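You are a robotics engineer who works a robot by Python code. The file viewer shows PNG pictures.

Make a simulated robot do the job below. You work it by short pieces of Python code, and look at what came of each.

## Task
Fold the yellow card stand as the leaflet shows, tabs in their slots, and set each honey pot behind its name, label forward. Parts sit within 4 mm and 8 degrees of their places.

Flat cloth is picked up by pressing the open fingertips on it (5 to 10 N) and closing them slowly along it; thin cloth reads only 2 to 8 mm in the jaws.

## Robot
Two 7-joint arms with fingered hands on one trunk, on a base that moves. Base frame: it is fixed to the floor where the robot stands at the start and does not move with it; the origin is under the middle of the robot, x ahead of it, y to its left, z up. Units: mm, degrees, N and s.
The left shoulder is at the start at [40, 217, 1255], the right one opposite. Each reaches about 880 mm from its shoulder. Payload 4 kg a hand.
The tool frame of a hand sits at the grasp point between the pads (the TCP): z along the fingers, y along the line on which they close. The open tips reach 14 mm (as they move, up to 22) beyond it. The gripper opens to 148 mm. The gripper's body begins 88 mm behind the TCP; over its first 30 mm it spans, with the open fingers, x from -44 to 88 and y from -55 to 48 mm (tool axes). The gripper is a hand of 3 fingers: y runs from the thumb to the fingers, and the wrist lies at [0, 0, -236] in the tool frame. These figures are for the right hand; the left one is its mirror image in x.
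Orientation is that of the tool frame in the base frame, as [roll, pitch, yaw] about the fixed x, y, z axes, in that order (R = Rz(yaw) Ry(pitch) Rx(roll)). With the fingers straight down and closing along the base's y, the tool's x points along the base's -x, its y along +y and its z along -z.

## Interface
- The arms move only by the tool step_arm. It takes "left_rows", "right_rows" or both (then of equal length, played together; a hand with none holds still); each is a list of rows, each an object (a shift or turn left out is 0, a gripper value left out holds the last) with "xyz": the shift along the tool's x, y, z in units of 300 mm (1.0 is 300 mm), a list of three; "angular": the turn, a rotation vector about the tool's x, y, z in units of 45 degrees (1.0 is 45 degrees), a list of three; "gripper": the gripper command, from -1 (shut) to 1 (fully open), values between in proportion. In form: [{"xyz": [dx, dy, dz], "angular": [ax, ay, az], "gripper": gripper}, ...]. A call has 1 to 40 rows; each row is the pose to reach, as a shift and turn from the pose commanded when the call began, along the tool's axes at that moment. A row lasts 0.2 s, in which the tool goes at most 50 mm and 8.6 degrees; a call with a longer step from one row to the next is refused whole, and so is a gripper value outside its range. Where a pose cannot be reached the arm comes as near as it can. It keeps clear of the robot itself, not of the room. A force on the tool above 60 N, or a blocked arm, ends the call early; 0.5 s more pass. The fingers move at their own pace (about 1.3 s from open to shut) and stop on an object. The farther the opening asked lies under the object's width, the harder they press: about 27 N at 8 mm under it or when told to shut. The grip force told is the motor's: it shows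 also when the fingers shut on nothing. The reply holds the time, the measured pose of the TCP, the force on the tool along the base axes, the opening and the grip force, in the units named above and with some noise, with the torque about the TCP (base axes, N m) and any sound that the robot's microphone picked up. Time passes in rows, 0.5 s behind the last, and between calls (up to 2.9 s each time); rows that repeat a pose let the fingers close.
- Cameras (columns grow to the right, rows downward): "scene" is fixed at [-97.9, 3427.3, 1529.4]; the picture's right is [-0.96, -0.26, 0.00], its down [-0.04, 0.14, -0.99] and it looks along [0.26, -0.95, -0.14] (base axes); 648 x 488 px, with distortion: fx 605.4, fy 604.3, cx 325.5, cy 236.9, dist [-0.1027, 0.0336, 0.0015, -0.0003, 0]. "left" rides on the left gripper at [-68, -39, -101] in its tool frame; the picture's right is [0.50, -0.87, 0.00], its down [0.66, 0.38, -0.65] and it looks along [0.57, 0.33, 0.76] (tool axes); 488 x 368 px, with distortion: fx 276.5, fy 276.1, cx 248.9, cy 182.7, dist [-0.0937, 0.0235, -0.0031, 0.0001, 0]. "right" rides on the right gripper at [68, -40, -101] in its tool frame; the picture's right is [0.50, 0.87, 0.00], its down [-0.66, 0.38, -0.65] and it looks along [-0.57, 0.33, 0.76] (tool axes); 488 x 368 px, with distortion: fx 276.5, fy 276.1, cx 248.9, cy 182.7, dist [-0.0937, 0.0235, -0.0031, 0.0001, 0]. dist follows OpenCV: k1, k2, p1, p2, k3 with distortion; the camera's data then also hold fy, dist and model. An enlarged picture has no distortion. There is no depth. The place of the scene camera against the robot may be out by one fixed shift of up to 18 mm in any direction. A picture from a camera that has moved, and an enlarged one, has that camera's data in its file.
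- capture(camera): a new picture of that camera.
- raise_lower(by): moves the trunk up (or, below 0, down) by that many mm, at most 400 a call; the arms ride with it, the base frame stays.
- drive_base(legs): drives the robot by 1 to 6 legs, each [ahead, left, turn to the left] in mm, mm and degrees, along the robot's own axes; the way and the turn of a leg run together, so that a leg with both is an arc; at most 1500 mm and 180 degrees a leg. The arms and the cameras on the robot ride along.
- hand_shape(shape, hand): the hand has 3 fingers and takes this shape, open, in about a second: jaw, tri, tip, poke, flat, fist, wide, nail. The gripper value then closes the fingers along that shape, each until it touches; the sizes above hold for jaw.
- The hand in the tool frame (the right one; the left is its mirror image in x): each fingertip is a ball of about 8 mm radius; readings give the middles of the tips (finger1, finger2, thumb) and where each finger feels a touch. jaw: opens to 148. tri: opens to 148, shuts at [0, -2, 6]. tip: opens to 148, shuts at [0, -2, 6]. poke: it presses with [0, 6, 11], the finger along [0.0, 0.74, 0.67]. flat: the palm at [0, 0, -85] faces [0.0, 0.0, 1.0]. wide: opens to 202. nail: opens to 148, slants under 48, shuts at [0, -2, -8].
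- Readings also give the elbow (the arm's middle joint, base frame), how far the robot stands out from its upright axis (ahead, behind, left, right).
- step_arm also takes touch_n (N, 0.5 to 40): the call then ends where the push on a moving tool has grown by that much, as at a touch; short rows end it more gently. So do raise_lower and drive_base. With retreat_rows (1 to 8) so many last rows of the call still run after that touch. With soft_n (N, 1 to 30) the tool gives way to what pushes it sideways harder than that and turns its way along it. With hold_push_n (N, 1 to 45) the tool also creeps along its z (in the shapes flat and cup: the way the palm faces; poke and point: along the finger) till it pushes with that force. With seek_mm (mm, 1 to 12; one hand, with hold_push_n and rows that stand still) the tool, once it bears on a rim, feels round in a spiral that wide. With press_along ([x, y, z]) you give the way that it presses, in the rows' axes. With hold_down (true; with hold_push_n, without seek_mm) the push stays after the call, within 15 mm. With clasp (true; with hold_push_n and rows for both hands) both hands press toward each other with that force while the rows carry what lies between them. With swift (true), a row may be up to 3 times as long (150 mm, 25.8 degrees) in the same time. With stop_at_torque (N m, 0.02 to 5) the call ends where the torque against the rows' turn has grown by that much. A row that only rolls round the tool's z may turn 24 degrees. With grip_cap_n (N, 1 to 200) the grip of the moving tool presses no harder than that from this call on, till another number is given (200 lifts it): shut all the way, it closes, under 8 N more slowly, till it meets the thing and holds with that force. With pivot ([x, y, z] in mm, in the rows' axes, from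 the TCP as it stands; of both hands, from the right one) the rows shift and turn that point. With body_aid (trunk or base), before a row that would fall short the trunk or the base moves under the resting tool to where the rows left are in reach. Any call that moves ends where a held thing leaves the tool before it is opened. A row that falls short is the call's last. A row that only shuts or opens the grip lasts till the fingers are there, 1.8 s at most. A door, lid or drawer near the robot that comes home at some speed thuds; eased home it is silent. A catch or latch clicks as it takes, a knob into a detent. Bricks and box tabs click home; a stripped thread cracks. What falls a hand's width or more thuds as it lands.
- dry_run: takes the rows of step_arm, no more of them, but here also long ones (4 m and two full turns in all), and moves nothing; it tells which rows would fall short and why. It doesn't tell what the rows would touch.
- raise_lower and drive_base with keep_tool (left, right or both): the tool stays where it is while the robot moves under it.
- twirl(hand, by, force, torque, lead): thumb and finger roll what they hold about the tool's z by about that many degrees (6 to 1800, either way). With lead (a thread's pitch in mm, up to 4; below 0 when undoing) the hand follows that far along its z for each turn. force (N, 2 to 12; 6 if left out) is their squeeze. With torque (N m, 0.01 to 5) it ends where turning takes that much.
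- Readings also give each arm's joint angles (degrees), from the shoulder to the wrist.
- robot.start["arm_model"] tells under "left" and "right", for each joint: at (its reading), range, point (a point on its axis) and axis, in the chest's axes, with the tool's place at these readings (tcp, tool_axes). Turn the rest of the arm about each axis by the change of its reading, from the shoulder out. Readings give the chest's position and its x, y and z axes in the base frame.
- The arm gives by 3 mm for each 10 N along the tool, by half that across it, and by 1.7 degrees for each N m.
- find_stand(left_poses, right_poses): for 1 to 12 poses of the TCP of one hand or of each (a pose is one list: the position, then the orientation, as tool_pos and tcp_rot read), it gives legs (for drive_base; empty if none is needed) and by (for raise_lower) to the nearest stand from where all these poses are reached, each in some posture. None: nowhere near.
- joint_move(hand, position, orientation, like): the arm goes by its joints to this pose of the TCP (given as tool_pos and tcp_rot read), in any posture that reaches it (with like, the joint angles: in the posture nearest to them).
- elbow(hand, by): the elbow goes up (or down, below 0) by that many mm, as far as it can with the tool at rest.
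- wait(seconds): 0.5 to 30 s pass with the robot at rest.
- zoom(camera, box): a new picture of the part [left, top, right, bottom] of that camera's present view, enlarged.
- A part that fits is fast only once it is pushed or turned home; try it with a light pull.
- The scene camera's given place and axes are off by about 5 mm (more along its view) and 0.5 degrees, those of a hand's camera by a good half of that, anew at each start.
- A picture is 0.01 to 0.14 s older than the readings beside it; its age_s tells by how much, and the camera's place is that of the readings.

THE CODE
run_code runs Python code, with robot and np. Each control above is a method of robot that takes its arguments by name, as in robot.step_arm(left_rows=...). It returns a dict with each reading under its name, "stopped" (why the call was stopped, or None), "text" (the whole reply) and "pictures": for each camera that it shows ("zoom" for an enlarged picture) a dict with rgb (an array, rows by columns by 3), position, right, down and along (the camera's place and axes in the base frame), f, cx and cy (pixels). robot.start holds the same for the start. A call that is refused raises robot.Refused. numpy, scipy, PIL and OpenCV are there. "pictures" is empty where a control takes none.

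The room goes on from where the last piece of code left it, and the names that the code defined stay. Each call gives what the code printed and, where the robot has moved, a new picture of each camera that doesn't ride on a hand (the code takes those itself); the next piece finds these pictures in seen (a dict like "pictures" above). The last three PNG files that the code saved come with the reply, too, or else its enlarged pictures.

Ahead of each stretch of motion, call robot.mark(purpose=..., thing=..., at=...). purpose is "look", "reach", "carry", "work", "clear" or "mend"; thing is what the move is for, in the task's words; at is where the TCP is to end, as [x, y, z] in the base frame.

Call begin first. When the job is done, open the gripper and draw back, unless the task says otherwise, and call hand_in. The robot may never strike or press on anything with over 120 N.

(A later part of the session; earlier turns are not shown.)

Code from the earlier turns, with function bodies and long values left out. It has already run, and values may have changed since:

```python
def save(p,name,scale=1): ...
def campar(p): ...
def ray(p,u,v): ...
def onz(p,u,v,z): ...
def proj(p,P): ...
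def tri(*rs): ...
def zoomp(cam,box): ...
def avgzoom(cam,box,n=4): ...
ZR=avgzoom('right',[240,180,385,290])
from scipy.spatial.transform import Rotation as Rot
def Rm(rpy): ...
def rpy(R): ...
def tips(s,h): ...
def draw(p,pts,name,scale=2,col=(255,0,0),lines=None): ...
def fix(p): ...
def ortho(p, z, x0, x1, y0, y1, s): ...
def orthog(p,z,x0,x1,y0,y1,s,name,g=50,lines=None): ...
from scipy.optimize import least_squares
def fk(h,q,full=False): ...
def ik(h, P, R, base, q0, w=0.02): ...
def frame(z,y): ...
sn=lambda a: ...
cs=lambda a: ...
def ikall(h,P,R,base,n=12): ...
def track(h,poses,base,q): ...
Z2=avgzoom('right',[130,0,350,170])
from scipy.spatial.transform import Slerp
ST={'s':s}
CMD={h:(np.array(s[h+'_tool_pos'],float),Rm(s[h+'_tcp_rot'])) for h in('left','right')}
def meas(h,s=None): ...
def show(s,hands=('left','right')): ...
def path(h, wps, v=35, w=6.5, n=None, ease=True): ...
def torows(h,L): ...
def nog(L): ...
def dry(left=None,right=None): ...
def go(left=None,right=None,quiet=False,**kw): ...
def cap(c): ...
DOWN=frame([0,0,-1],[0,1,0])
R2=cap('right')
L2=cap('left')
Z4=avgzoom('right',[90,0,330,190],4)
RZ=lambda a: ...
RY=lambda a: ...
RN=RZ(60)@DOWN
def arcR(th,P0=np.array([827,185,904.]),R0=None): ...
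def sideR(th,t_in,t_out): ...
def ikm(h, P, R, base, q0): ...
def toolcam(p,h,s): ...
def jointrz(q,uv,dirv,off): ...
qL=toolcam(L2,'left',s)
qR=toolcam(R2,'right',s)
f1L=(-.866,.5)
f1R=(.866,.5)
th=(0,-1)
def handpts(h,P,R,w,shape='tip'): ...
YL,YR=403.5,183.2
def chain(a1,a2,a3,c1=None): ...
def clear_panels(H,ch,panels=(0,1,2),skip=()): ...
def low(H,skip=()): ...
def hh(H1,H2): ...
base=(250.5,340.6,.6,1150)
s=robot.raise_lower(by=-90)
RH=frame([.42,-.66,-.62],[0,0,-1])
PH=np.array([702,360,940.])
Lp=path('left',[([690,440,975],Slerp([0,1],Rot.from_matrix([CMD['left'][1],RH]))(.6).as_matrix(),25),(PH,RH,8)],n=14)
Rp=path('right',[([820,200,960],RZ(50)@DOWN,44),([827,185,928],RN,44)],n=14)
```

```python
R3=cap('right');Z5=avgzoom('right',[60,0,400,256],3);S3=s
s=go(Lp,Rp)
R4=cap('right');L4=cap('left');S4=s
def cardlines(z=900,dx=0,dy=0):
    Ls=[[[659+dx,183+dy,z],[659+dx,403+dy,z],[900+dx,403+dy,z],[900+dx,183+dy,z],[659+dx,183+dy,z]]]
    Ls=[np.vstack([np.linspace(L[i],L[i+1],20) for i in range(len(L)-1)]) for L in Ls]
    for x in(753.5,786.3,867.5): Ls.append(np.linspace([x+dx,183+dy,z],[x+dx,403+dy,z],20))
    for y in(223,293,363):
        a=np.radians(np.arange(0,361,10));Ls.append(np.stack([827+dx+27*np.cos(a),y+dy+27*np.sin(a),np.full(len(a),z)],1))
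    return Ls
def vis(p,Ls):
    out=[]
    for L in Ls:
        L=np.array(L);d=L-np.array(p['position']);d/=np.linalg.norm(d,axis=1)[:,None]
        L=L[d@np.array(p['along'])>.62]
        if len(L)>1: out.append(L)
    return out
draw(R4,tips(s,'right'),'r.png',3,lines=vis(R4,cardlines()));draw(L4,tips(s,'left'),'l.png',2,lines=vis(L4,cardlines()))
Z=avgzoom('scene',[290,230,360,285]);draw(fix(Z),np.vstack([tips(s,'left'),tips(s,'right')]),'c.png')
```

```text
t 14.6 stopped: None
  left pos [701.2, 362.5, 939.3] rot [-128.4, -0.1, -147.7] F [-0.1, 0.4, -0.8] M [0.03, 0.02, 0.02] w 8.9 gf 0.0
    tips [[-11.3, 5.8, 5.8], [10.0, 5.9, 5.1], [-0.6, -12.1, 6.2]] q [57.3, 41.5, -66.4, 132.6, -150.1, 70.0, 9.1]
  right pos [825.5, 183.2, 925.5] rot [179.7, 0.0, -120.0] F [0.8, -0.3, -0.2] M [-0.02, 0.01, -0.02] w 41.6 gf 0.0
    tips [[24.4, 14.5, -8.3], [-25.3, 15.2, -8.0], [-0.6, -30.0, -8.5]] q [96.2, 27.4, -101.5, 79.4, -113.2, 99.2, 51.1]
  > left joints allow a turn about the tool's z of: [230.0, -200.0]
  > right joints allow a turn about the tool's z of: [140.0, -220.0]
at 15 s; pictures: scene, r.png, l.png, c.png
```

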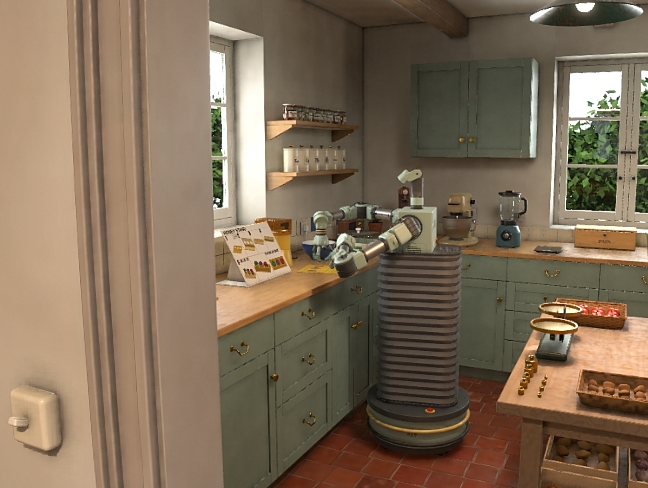

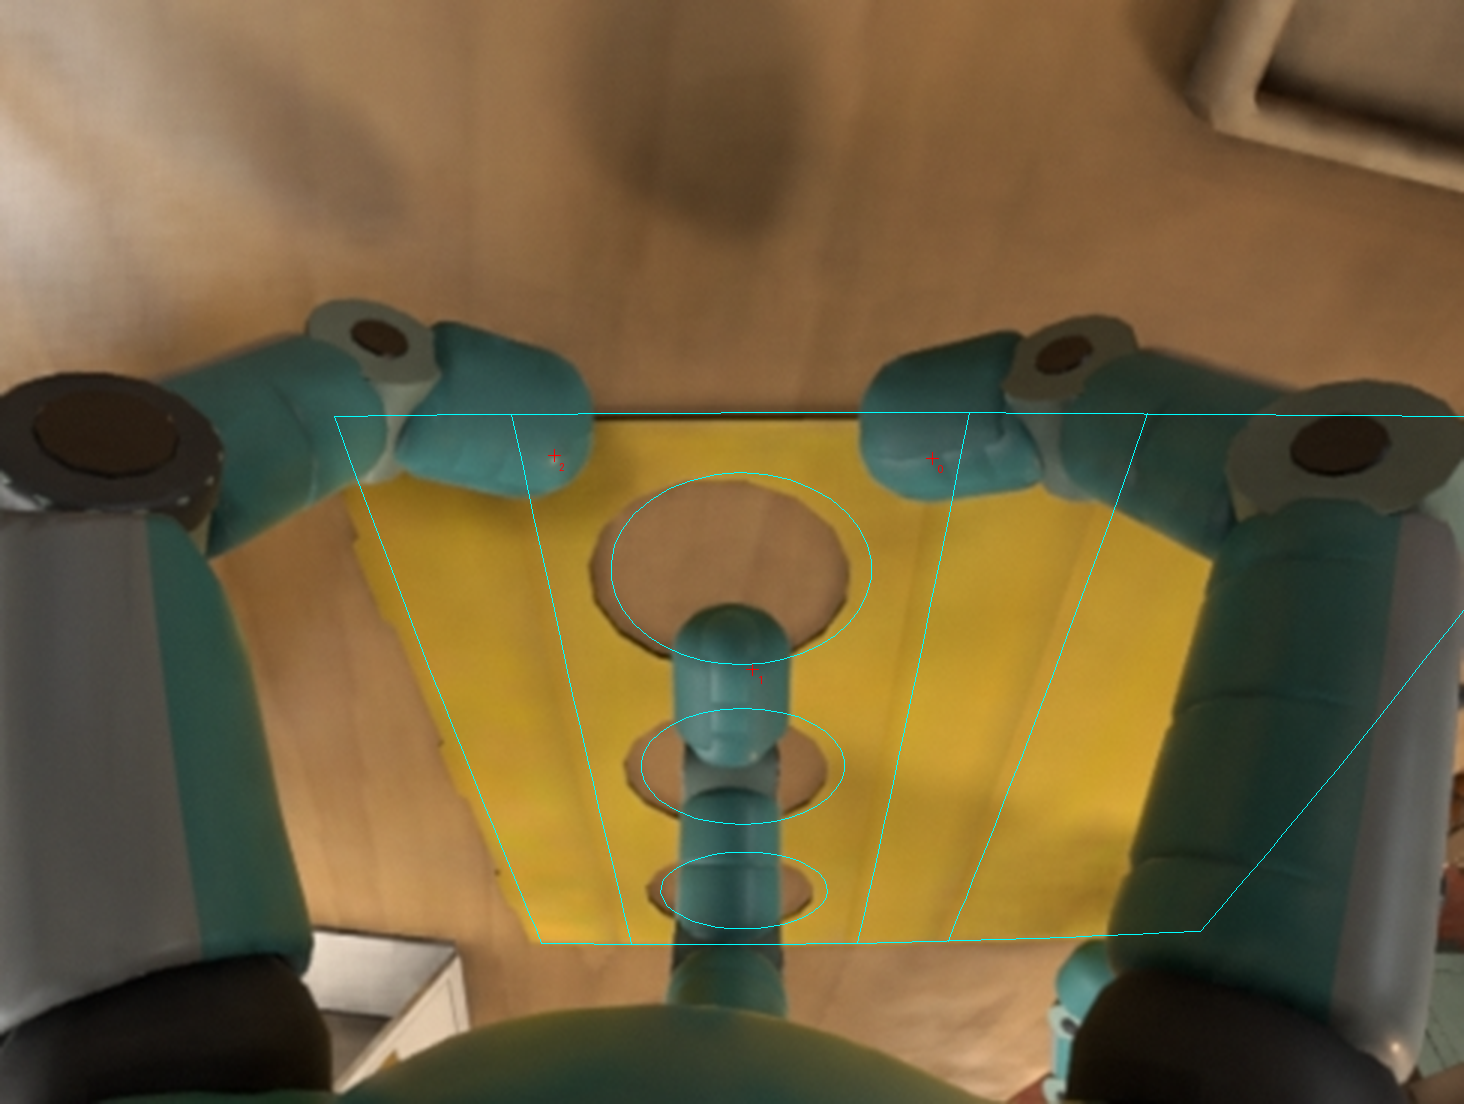

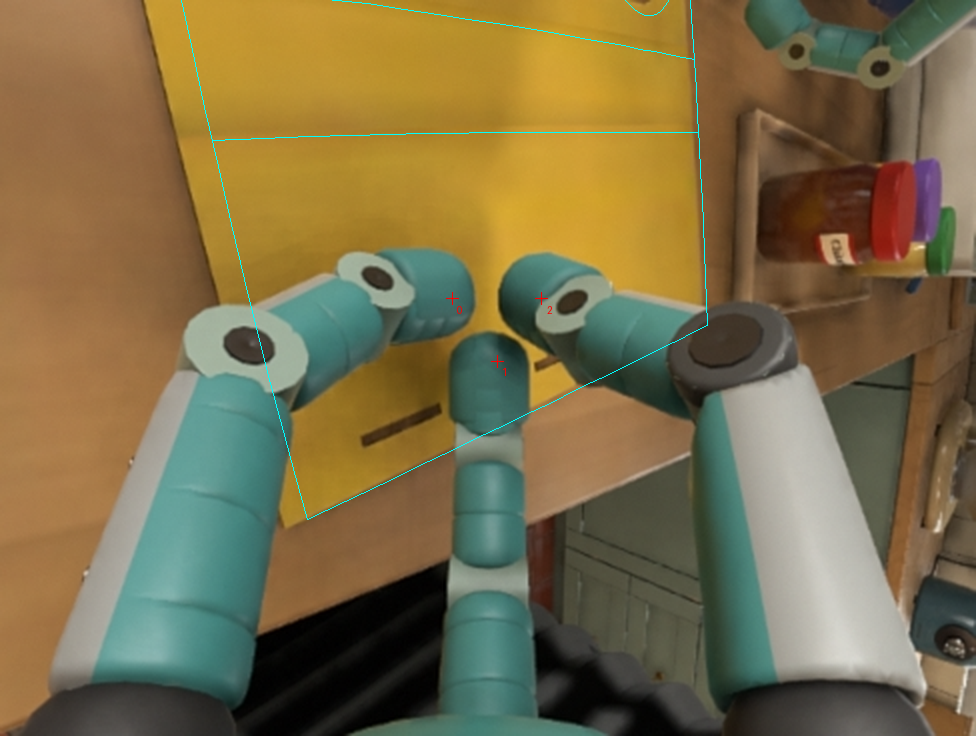

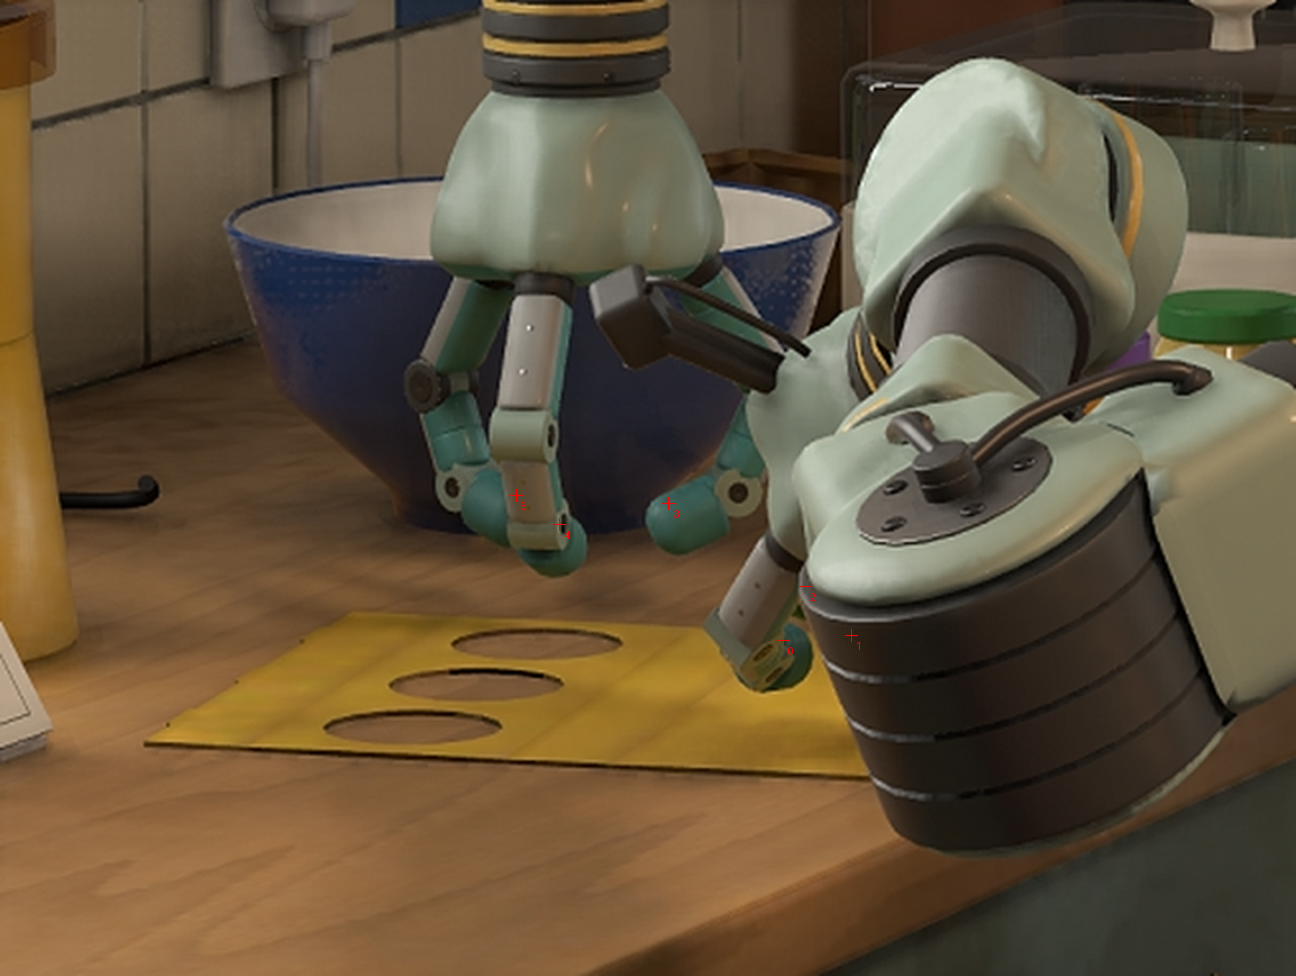

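```python
from scipy.ndimage import map_coordinates, gaussian_filter
def corr(p,c):
    # c: shift (mm) along right, down, along; turn (deg) about them
    q=dict(p);B=np.stack([np.array(p[k],float) for k in('right','down','along')],1)
    q['position']=np.array(p['position'],float)+B@c[:3]
    B2=B@Rot.from_rotvec(np.radians(c[3:6])).as_matrix()
    q['right'],q['down'],q['along']=B2.T;return q
def flatmodel():
    P=[];N=[]
    for v in np.linspace(-105,105,36): P.append((-94.5,v));N.append((-1,0))
    for v in (-105,-98,-91,-50,-42,-35,-28,-20,20,28,35,42,50,91,98,105): P.append((146.3,v));N.append((1,0))
    for u in np.linspace(-90,142,40):
        for sg in(-1,1): P.append((u,110*sg));N.append((0,sg))
    for v in(-70,0,70):
        for a in np.arange(16)*22.5: P.append((73.4+27*cs(a),v+27*sn(a)));N.append((-cs(a),-sn(a)))
        for dv in(-8,0,8):
            P.append((-79.3,v+dv));N.append((-.5,0));P.append((-82.7,v+dv));N.append((.5,0))
    return np.array(P,float),np.array(N,float)
FM,FN=flatmodel()
def place(UV,cp):
    c,s_=cs(cp[3]),sn(cp[3]);return np.stack([cp[0]+c*UV[:,0]-s_*UV[:,1],cp[1]+s_*UV[:,0]+c*UV[:,1],np.full(len(UV),cp[2])],1)
def findedges(p,q,cp,rng_mm):
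    rgb=p['rgb'].astype(float);Y=gaussian_filter(rgb[...,1]-rgb[...,2],.6);teal=(rgb[...,1]>rgb[...,0]-5)|(rgb[...,2]>.8*rgb[...,0])
    out=[]
    for i in range(len(FM)):
        r=rng_mm*np.linalg.norm(FN[i]) if np.linalg.norm(FN[i])>.9 else 1.6
        if np.linalg.norm(FN[i])<.9 and rng_mm>2.6: continue
        n=FN[i]/np.linalg.norm(FN[i]);ts=np.linspace(-r,r,41);W=place(FM[i]+np.outer(ts,n),cp)
        d=W[20]-q['position']
        if d@q['along']/np.linalg.norm(d)<.62: continue
        uv=proj(q,W)
        if uv.min()<3 or uv[:,0].max()>Y.shape[1]-4 or uv[:,1].max()>Y.shape[0]-4: continue
        if teal[uv[:,1].round().astype(int),uv[:,0].round().astype(int)].any(): continue
        y=map_coordinates(Y,[uv[:,1],uv[:,0]],order=1);hi=y[:4].mean();lo=y.min()
        if hi<65 or hi-y[-4:].mean()<35: continue
        k=np.argmax(y<(hi+lo)/2)
        if k<3: continue
        f=((hi+lo)/2-y[k-1])/(y[k]-y[k-1]);out.append((i,uv[k-1]*(1-f)+uv[k]*f))
    return out
def resid(q,obs,cp):
    r=[]
    for i,uv in obs:
        W=onz(q,uv[0],uv[1],cp[2]);c,s_=cs(cp[3]),sn(cp[3]);d=W[:2]-cp[:2]
        r.append((np.array([c*d[0]+s_*d[1],-s_*d[0]+c*d[1]])-FM[i])@FN[i]/np.linalg.norm(FN[i]))
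    return np.array(r)
def fitcard(p,cp,c=np.zeros(6),rs=(7,4,2.5)):
    q=corr(p,c);cp=np.array(cp,float)
    for r in rs:
        obs=findedges(p,q,cp,r);f=least_squares(lambda x:resid(q,obs,x),cp,loss='soft_l1',f_scale=.3);cp=f.x
    return cp,obs,float(np.median(np.abs(f.fun)))
R4z=avgzoom('right',[0,0,488,368],4);L4z=avgzoom('left',[0,0,488,368],4)
views=[('ZR',ZR,(757,294,900,0)),('Z2',Z2,(753.5,293,900,0)),('Z4',Z4,(753.5,293,900,0)),('Z5',Z5,(753.5,293,900,0)),('R4',R4z,(758,294,900,0)),('L4',L4z,(753.5,298,899,0))]
OB={}
np.set_printoptions(precision=2,suppress=True)
for nm,p,cp in views:
    cp,obs,e=fitcard(p,cp);OB[nm]=obs;print(nm,cp,len(obs),round(e,2))
```

```text
ZR [754.45 291.42 902.65  -0.17] 183 0.21
Z2 [753.71 292.55 899.88  -0.02] 162 0.1
Z4 [753.56 293.66 900.06  -0.02] 69 0.09
Z5 [753.06 291.8  900.92   0.1 ] 61 0.14
R4 [758.15 295.22 898.98   0.01] 50 0.08
L4 [756.03 300.5  901.29   0.73] 24 0.04
at 15 s; pictures: 105_zoom.png, 106_zoom.png, 107_zoom.png
```

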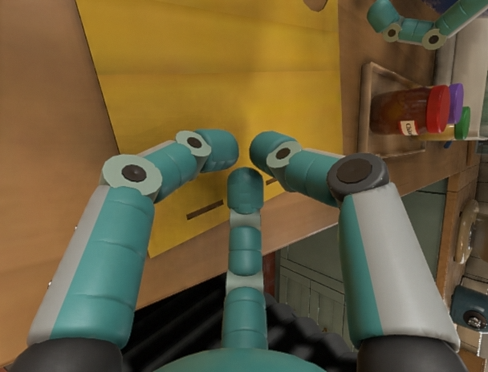

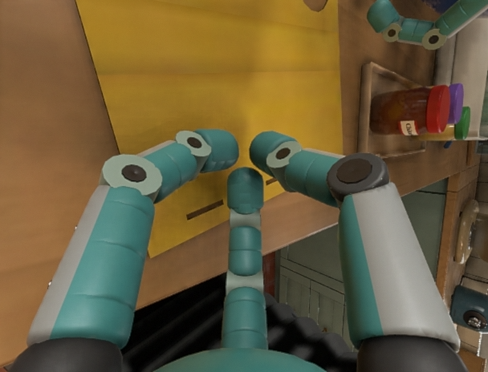

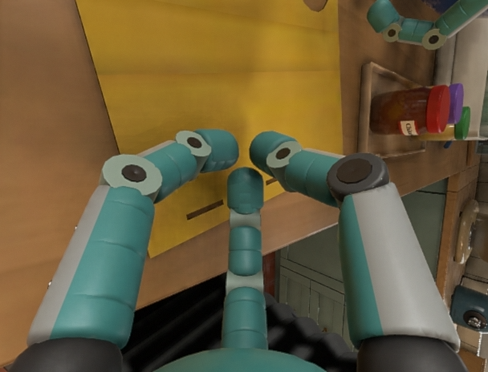

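```python
def line(h,d,n,g=None,R=None):
    P0,R0=CMD[h];return [(P0+np.array(d,float)*(i+1)/n,R0 if R is None else R,g) for i in range(n)]
def still(h,n,g=None): return [(CMD[h][0],CMD[h][1],g)]*n
def ax(h,v): return [float(a) for a in CMD[h][1].T@np.array(v,float)]
robot.mark(purpose='work',thing='yellow card stand: hold the base panel down',at=[702,362,917])
s=go(left=line('left',[0,0,-32],11),touch_n=4)
s=go(left=still('left',6),hold_push_n=16,hold_down=True,press_along=ax('left',[0,0,-1]))
```

```text
t 17.1 stopped: stopped in row 10 (left hand): the force on the tool changed by as much as was asked; the commanded pose now lies on the row's line, as far along as the tool got
  left pos [701.3, 361.0, 918.8] rot [-128.3, 0.0, -147.8] F [1.3, 0.7, 2.4] M [0.02, 0.02, -0.02] w 7.6 gf 0.1
    tips [[-9.6, 5.0, 6.2], [9.9, 6.6, 5.7], [-0.6, -12.1, 6.2]] q [54.3, 41.4, -67.0, 131.4, -152.0, 67.8, 8.5]
  > left_touch: [[-12.0, 13.2, 11.3], [13.0, 12.5, 10.7], -]
  > left joints allow a turn about the tool's z of: [220.0, -200.0]
  > stopped in row 10 (left hand): the force on the tool changed by as much as was asked; the commanded pose now lies on the row's line, as far along as the tool got
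t 19.0 stopped: None
  left pos [701.3, 361.8, 917.1] rot [-127.6, 0.4, -147.7] F [-1.7, 2.5, 18.0] M [0.02, 0.04, 0.0] w 8.0 gf 0.1
    tips [[-9.2, 3.8, 4.3], [9.8, 2.5, 5.0], [-0.6, -12.1, 6.2]] q [53.4, 41.6, -66.9, 131.1, -152.5, 66.7, 8.2]
  > left_mean force: [-1.09, 2.6, 12.16]
  > left_still pressing with: 16
  > left_touch: [[-12.1, 9.6, 10.1], [12.9, 9.9, 10.0], -]
  > right_mean force: [-0.01, -0.23, 0.13]
  > left joints allow a turn about the tool's z of: [220.0, -200.0]
at 19 s; pictures: scene
```

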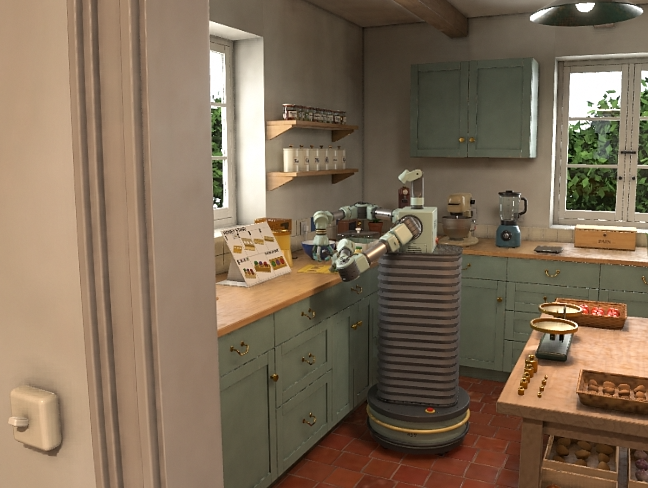

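```python
robot.mark(purpose='reach',thing='yellow card stand: the flap',at=[828,189.5,903])
CMD['right']=(meas('right')[0],RN);print(CMD['right'][0])
P0=CMD['right'][0];tg=np.array([828,189.5,914])
Rp=[(P0+(tg-P0)*t,RN,None) for t in(.33,.66,1)]+[(tg-[0,0,2.*i],RN,None) for i in range(1,10)]
s=go(right=Rp,touch_n=3)
R5=avgzoom('right',[0,0,488,368],3)
cp,obs,e=fitcard(R5,(758,295,899,0));print(cp,len(obs),e)
Z=avgzoom('right',[130,80,360,260],3);draw(Z,tips(s,'right'),'r.png',3)
Z=avgzoom('scene',[303,250,343,280],4);draw(fix(Z),tips(s,'right'),'c.png')
```

```text
[826.9 184.7 925.8]
t 22.1 stopped: stopped in row 12 (right hand): the force on the tool changed by as much as was asked; the commanded pose now lies on the row's line, as far along as the tool got
  right pos [826.0, 189.8, 899.2] rot [179.7, 0.0, -120.0] F [-0.1, -0.1, -0.5] M [0.0, 0.02, 0.01] w 43.3 gf 0.1
    tips [[25.8, 15.6, -7.8], [-25.7, 14.4, -8.2], [-0.6, -30.0, -8.5]] q [93.3, 26.5, -101.6, 78.5, -114.1, 96.8, 52.3]
  > left_still pressing with: 16
  > left_touch: [[-13.0, 13.4, 11.2], [11.6, 12.3, 10.6], -]
  > right joints allow a turn about the tool's z of: [140.0, -220.0]
  > stopped in row 12 (right hand): the force on the tool changed by as much as was asked; the commanded pose now lies on the row's line, as far along as the tool got
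[759.2  292.76 899.86   0.03] 44 0.06378052152699082
at 22 s; pictures: scene, r.png, c.png
```

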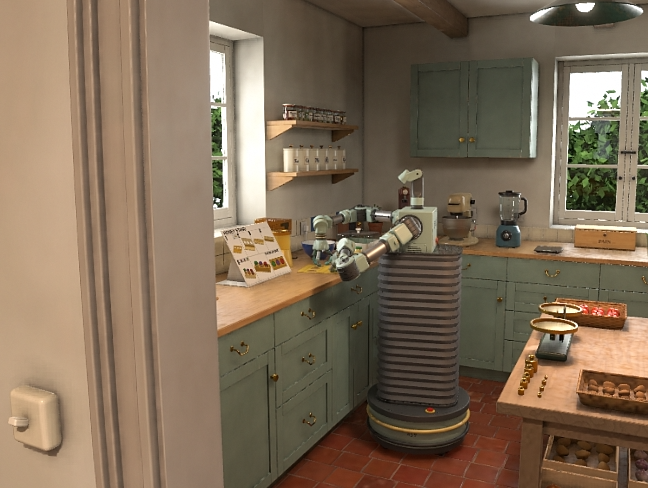

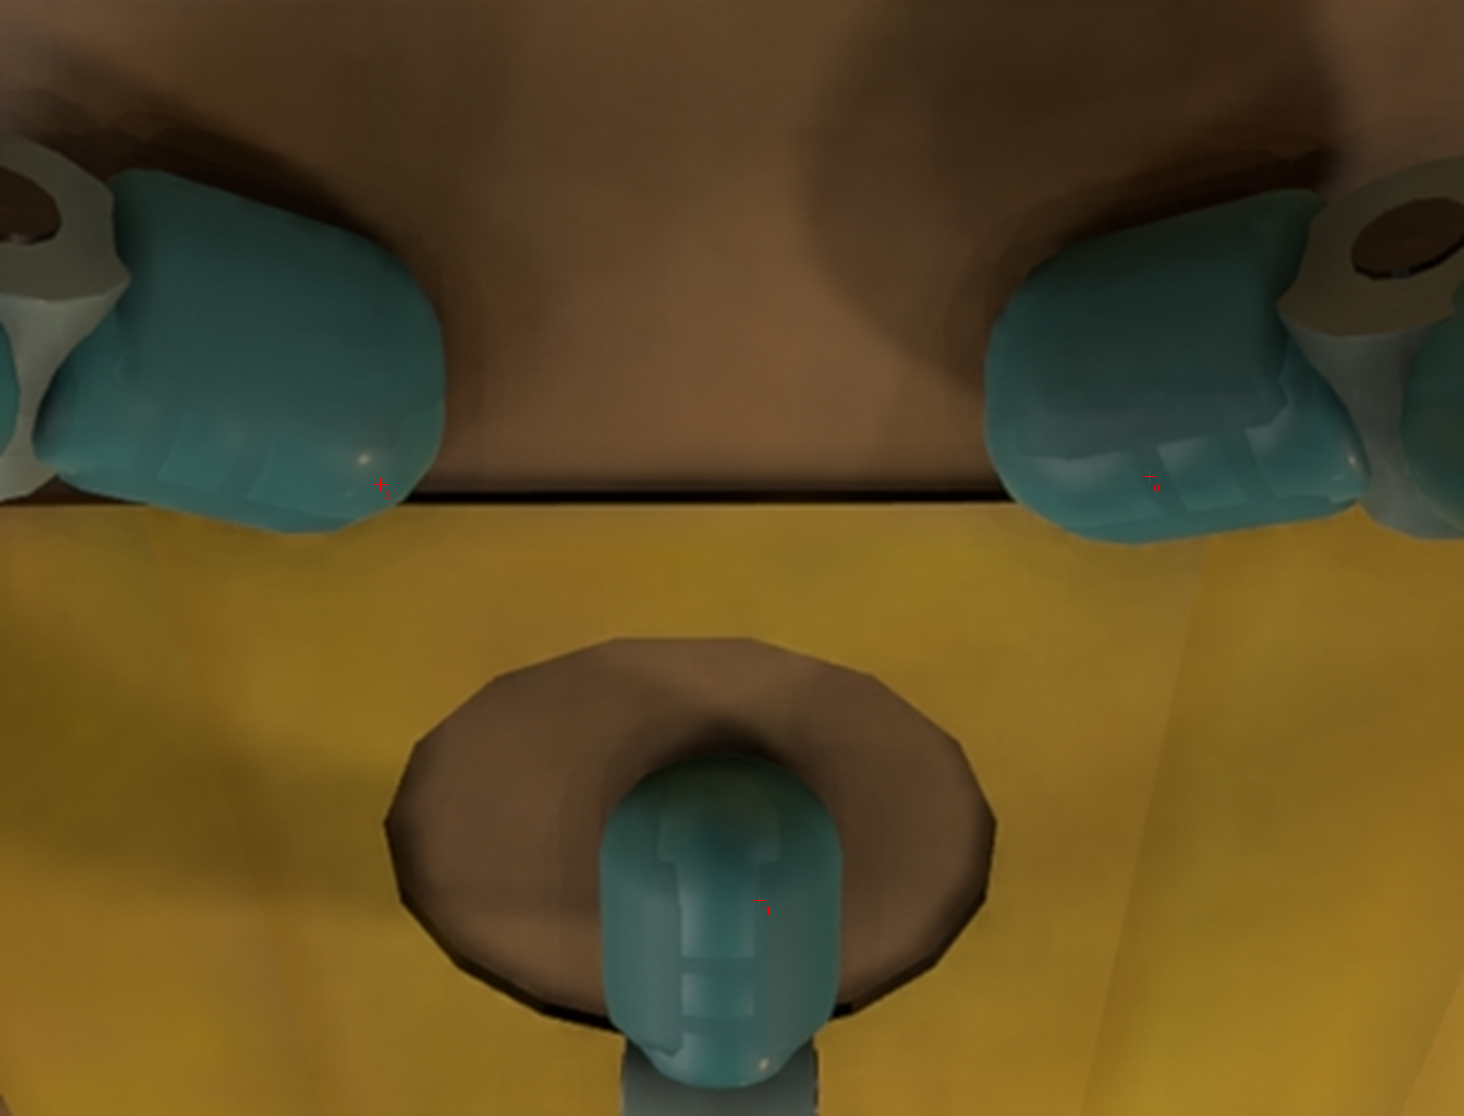

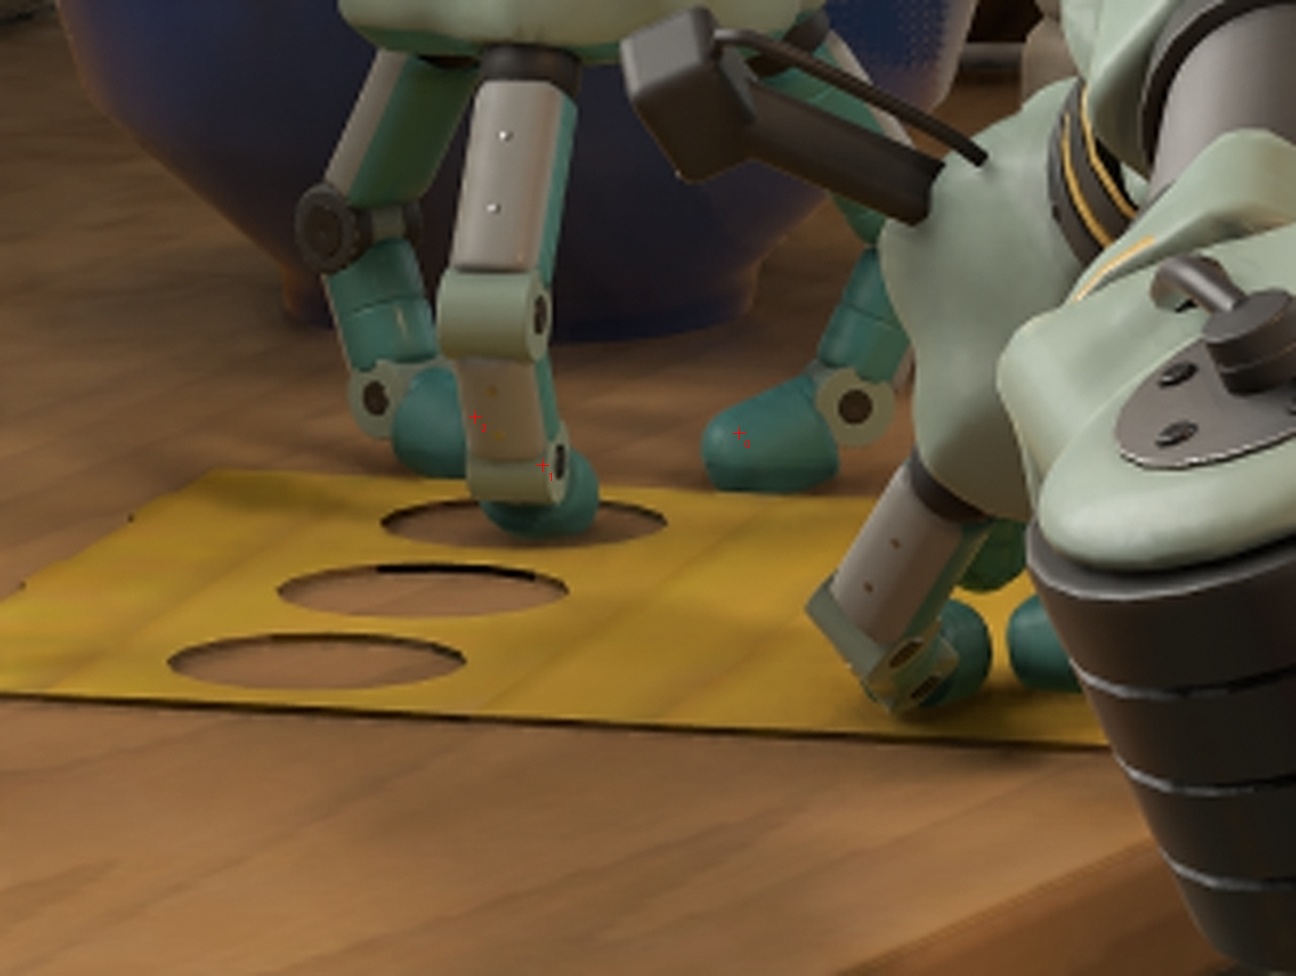

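```python
robot.mark(purpose='work',thing='yellow card stand: get the nails under the flap',at=[828,188.5,899])
CMD['right']=(CMD['right'][0],RN)
s=go(right=line('right',[2,-1.3,0],2)+[(CMD['right'][0]+[2,-1.3,0],RN,None)]*3,hold_push_n=3)
s=go(right=still('right',8,0),hold_push_n=3,grip_cap_n=5)
Z=avgzoom('right',[130,80,360,260],3);draw(Z,tips(s,'right'),'r.png',3)
Z=avgzoom('scene',[303,250,343,280],4);draw(fix(Z),tips(s,'right'),'c.png')
```

```text
t 23.5 stopped: None
  right pos [828.8, 188.5, 900.3] rot [179.7, 0.0, -120.0] F [-0.6, 0.7, 4.5] M [0.01, 0.05, -0.03] w 42.7 gf 0.1
    tips [[25.8, 15.6, -7.8], [-24.7, 14.6, -8.1], [-0.6, -30.0, -8.5]] q [93.3, 26.3, -101.6, 77.6, -114.0, 96.8, 51.7]
  > left_mean force: [0.21, -0.45, 15.0]
  > left_still pressing with: 16
  > left_touch: [[-12.9, 13.4, 10.9], [13.0, 13.3, 10.6], -]
  > right_mean force: [-1.19, 0.43, 3.86]
  > right_touch: [[23.1, 10.8, 1.0], [-23.4, 9.4, -0.4], -]
  > right joints allow a turn about the tool's z of: [140.0, -220.0]
t 25.8 stopped: None
  right pos [828.3, 186.2, 901.0] rot [179.8, -0.2, -120.1] F [-2.3, -2.3, 5.9] M [0.0, 0.01, 0.05] w 14.0 gf 4.0
    tips [[9.2, 4.9, -7.3], [-17.7, 7.9, -8.7], [0.4, -17.3, -7.6]] q [93.4, 26.3, -101.7, 77.6, -114.0, 96.9, 51.6]
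  > left_mean force: [-0.37, 1.14, 15.86]
  > left_still pressing with: 16
  > left_touch: [[-13.0, 11.7, 11.3], [12.6, 12.6, 11.0], -]
  > right_mean force: [-0.85, -0.87, 3.9]
  > right_touch: [[5.1, 3.7, 0.0], [-11.4, 9.2, -0.1], -]
  > right joints allow a turn about the tool's z of: [140.0, -220.0]
at 26 s; pictures: scene, r.png, c.png
```

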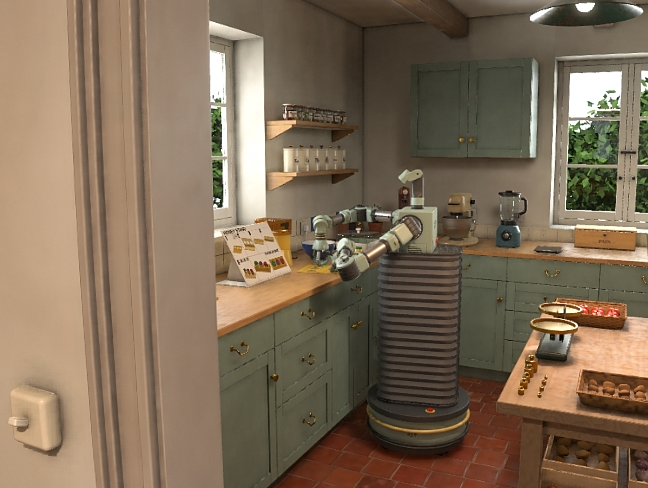

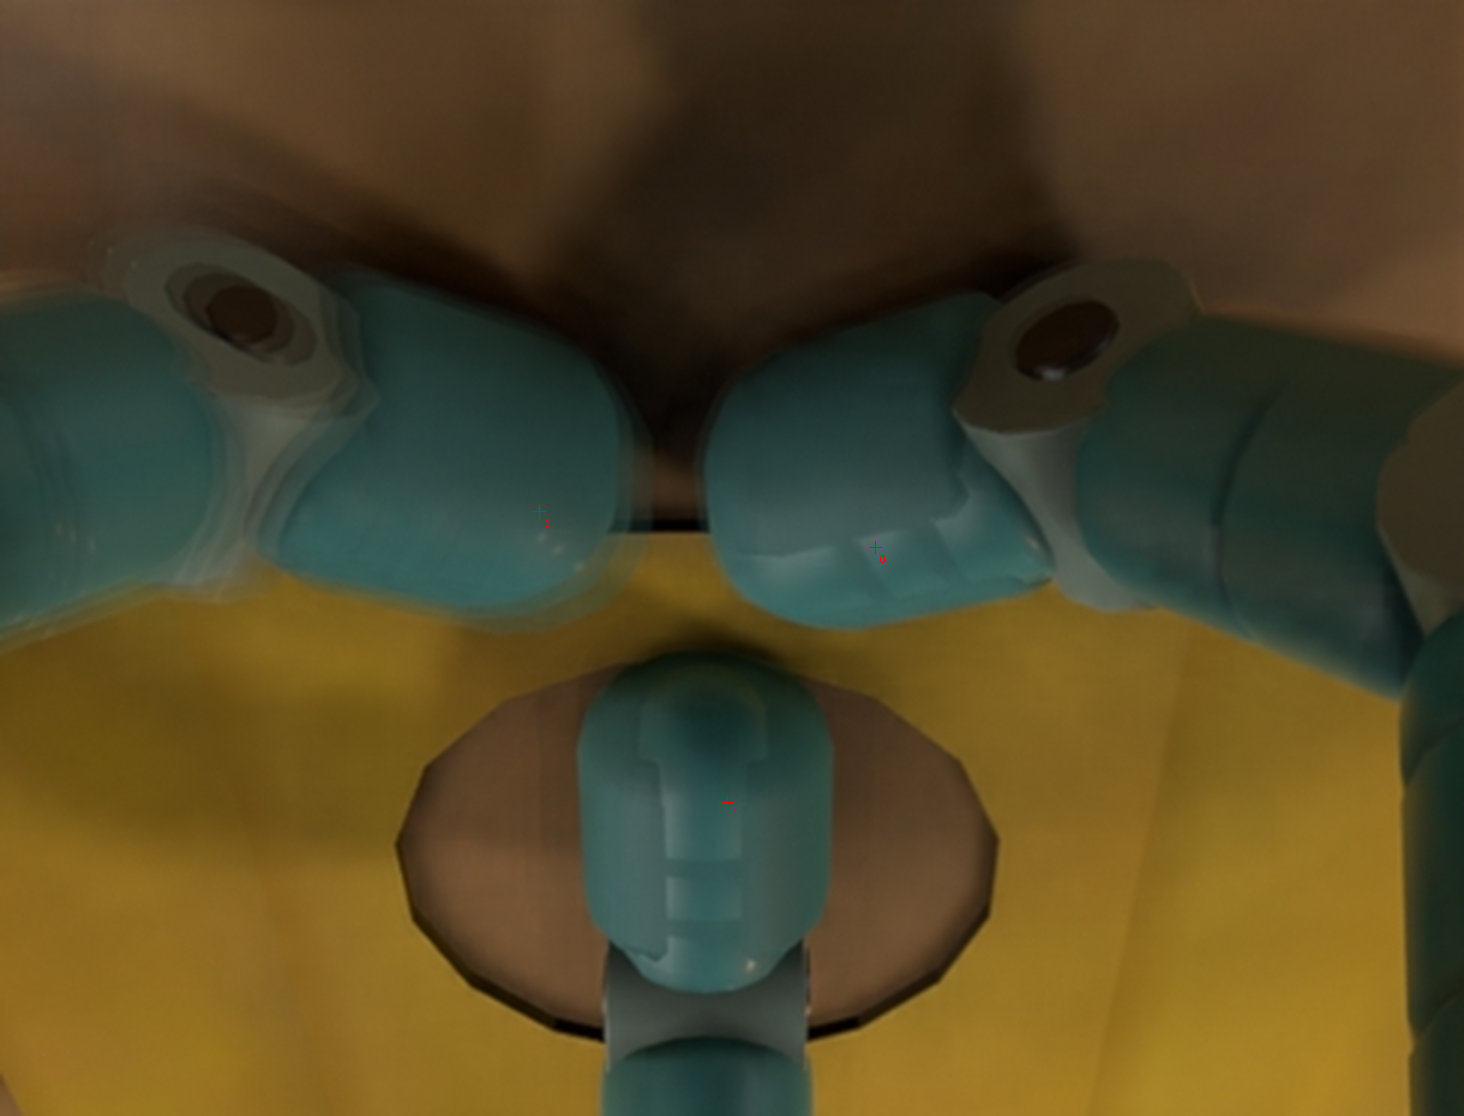

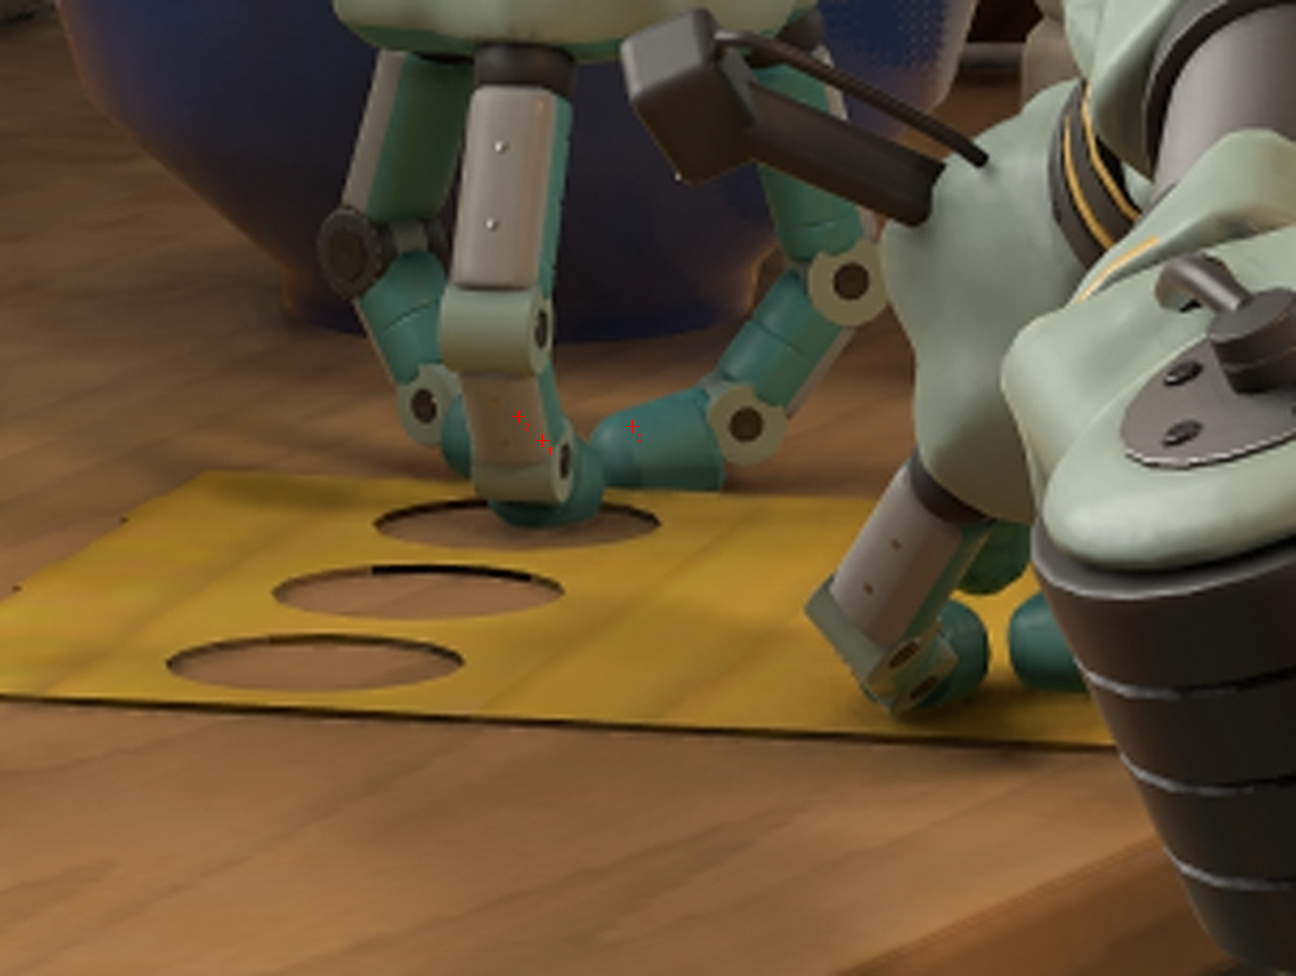

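```python
s=robot.wait(seconds=.5);ST['s']=s;show(s,['right'])
robot.mark(purpose='work',thing='yellow card stand: fold the back wall up',at=[806,187,951])
CMD['right']=(CMD['right'][0],RN)
PN=CMD['right'][0].copy();C1=PN+np.array([-73.4,0,0.3]);print(PN)
s=go(right=[arcR(t,PN)+(None,) for t in(1.5,3.5,6,9,12)])
Z=avgzoom('right',[130,80,360,260],2);draw(Z,tips(s,'right'),'r.png',3)
Z=avgzoom('scene',[296,245,346,283],3);draw(fix(Z),tips(s,'right'),'c.png')
```

```text
t 26.6 stopped: None
  right pos [829.0, 188.3, 900.5] rot [179.8, -0.1, -120.1] F [-1.8, -1.5, 3.3] M [0.0, 0.01, -0.04] w 12.3 gf 5.0
    tips [[10.0, 1.7, -7.8], [-16.3, 8.1, -7.1], [-0.1, -13.6, -9.0]] q [93.3, 26.3, -101.6, 77.7, -114.0, 96.8, 51.8]
  > left_mean force: [0.1, 1.19, 16.03]
  > left_still pressing with: 16
  > left_touch: [[-12.8, 13.3, 10.7], [13.3, 13.3, 11.0], -]
  > right_mean force: [-1.77, -1.32, 3.71]
  > right_touch: [[3.9, 2.8, -1.1], [-9.8, 8.1, -0.9], [-5.2, -7.7, -1.9]]
[828.3 186.2 901. ]
t 27.8 stopped: stopped in row 4 (right hand): the held thing left the tool; the commanded pose is now the measured one
  right pos [828.9, 187.8, 903.8] rot [-177.3, 1.5, -120.1] F [-0.4, -0.6, 0.8] M [0.0, -0.03, -0.01] w 11.9 gf 4.9
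    tips [[9.0, 1.5, -7.6], [-15.1, 8.7, -7.8], [-0.4, -12.8, -10.6]] q [93.7, 27.9, -101.2, 82.3, -116.7, 94.7, 56.3]
  > left_still pressing with: 16
  > left_touch: [[-13.5, 12.7, 10.7], [14.6, 12.8, 11.6], -]
  > right_touch: [[2.7, 2.5, -0.9], [-11.0, 7.8, -0.7], -]
  > right joints allow a turn about the tool's z of: [140.0, -230.0]
  > stopped in row 4 (right hand): the held thing left the tool; the commanded pose is now the measured one
at 28 s; pictures: scene, r.png, c.png
```

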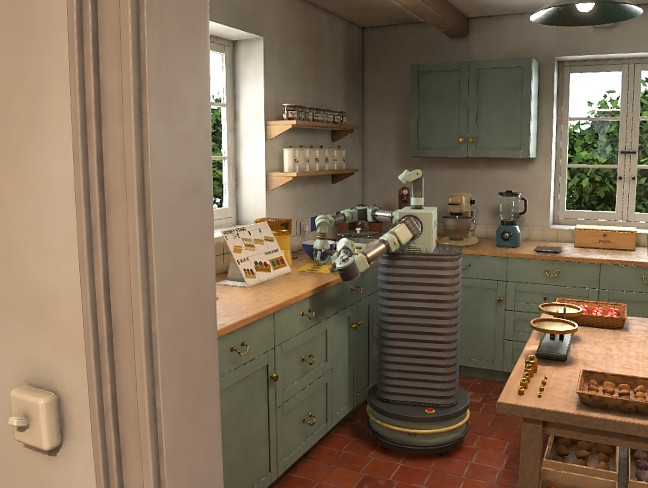

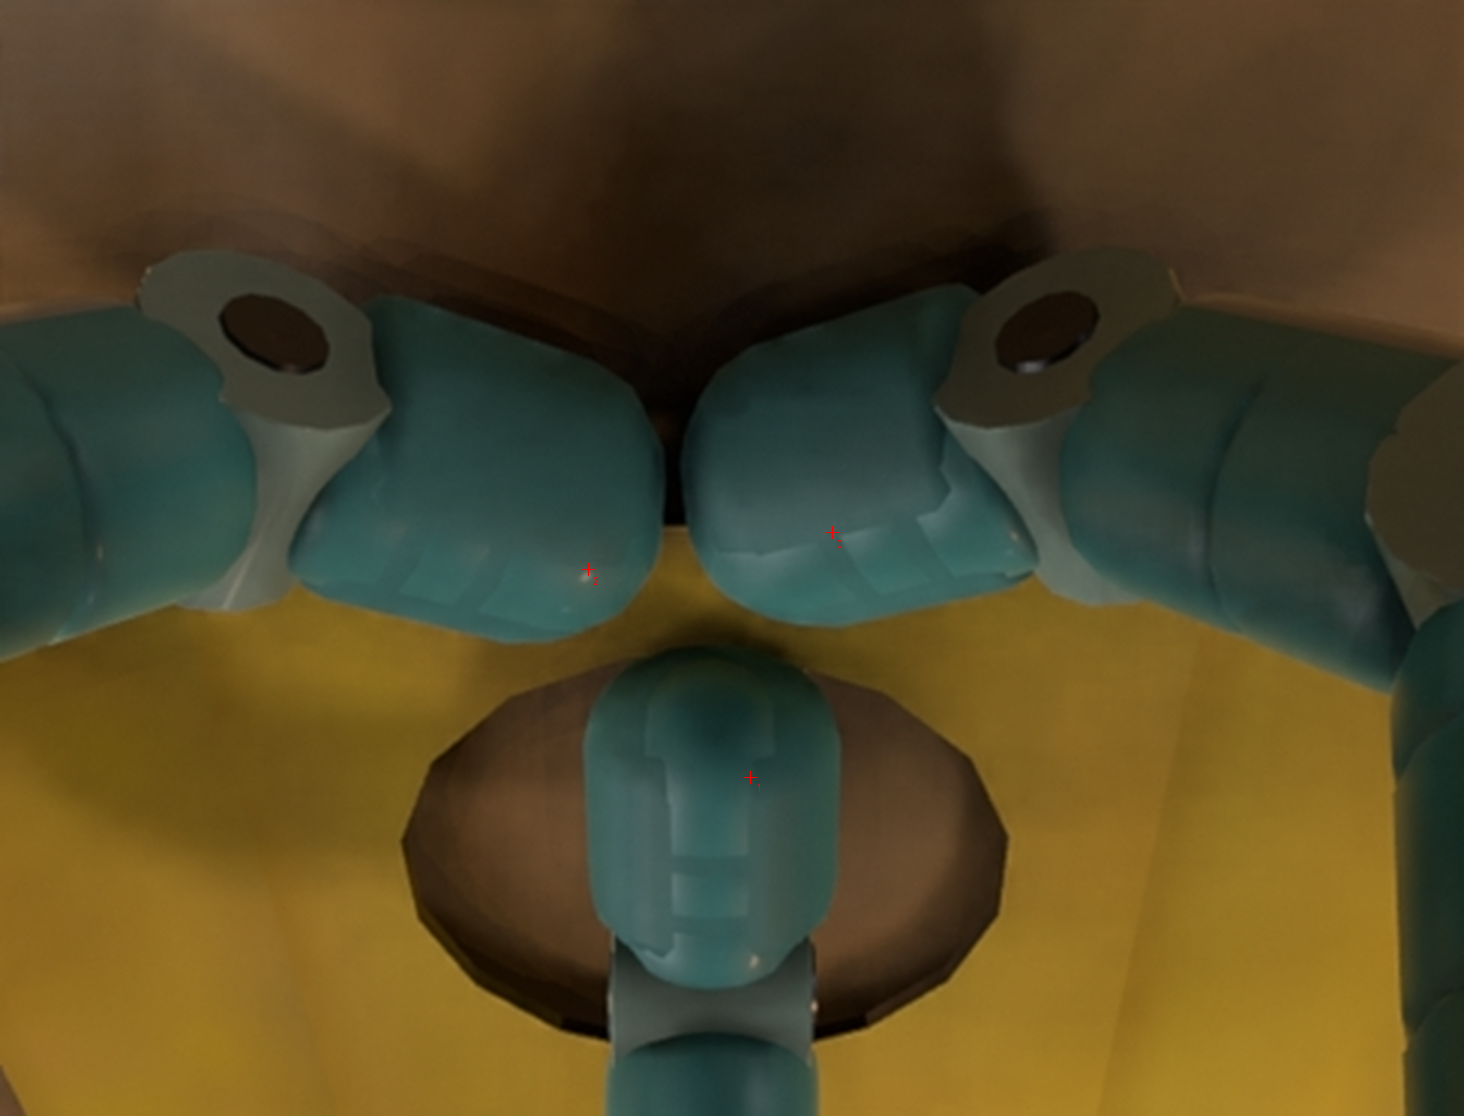

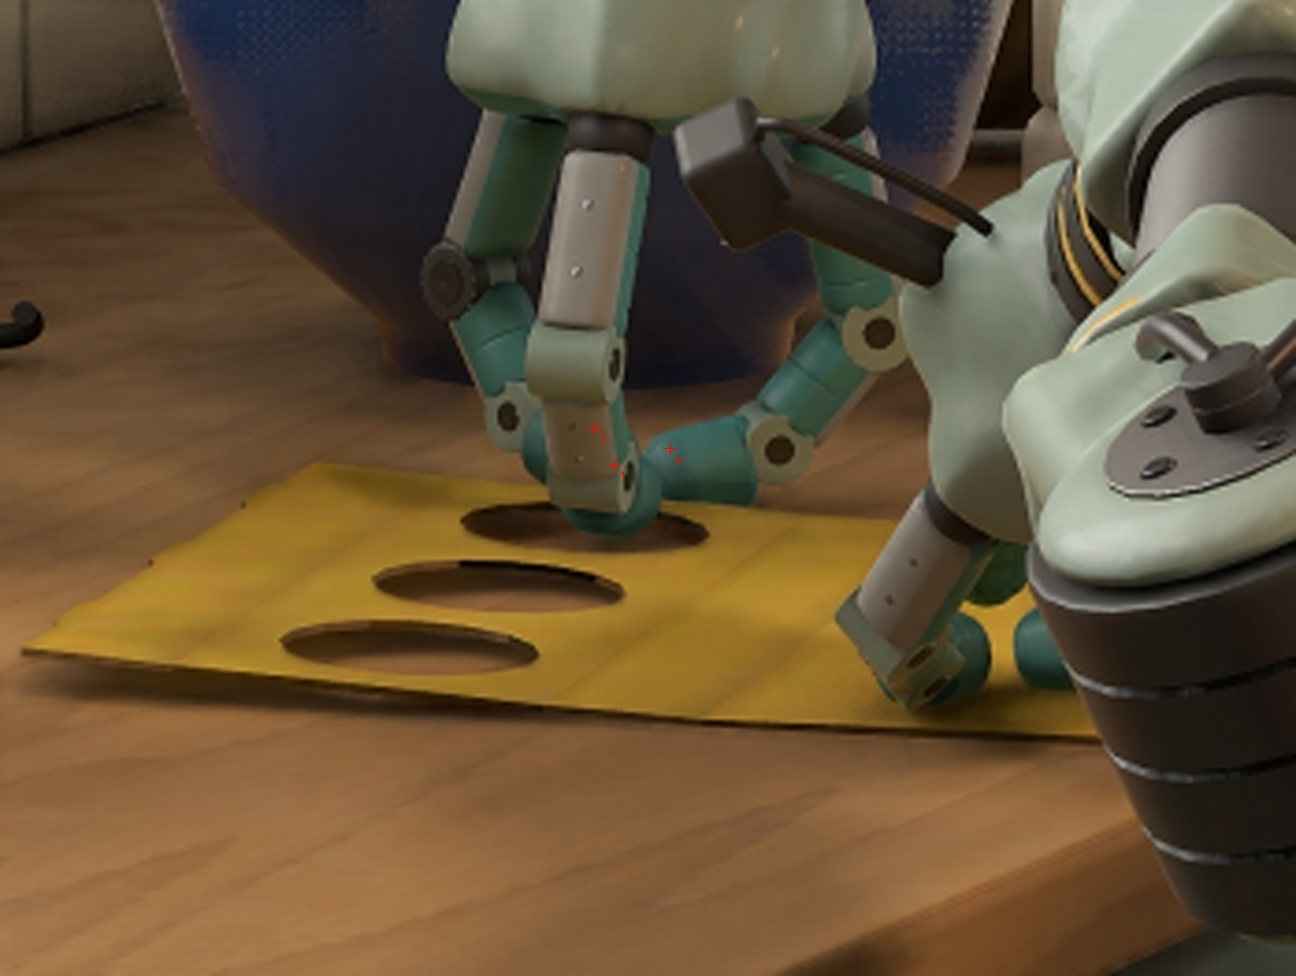

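```python
CMD['right']=arcR(3.0,PN)
s=go(right=[arcR(t,PN)+(None,) for t in(5,8,11,14,17,20,22,22,22)])
Z=avgzoom('right',[130,80,360,260],2);draw(Z,tips(s,'right'),'r.png',2)
Z=avgzoom('scene',[292,235,356,283],3);draw(fix(Z),tips(s,'right'),'c.png')
```

```text
t 29.1 stopped: stopped in row 5 (right hand): the held thing left the tool; the commanded pose is now the measured one
  right pos [828.1, 186.3, 910.0] rot [-172.0, 4.8, -119.9] F [-1.4, -0.5, -0.6] M [-0.01, 0.01, 0.01] w 11.7 gf 4.3
    tips [[9.0, 1.5, -7.6], [-15.1, 8.7, -7.8], [-0.4, -12.8, -10.6]] q [94.1, 30.8, -100.5, 90.1, -121.9, 91.4, 63.8]
  > left_still pressing with: 16
  > left_touch: [[-14.5, 13.0, 11.1], [14.6, 12.8, 11.2], -]
  > right_touch: [[1.5, 1.9, -1.3], [-11.1, 6.1, -1.3], -]
  > right joints allow a turn about the tool's z of: [130.0, -240.0]
  > stopped in row 5 (right hand): the held thing left the tool; the commanded pose is now the measured one
at 30 s; pictures: scene, r.png, c.png
```

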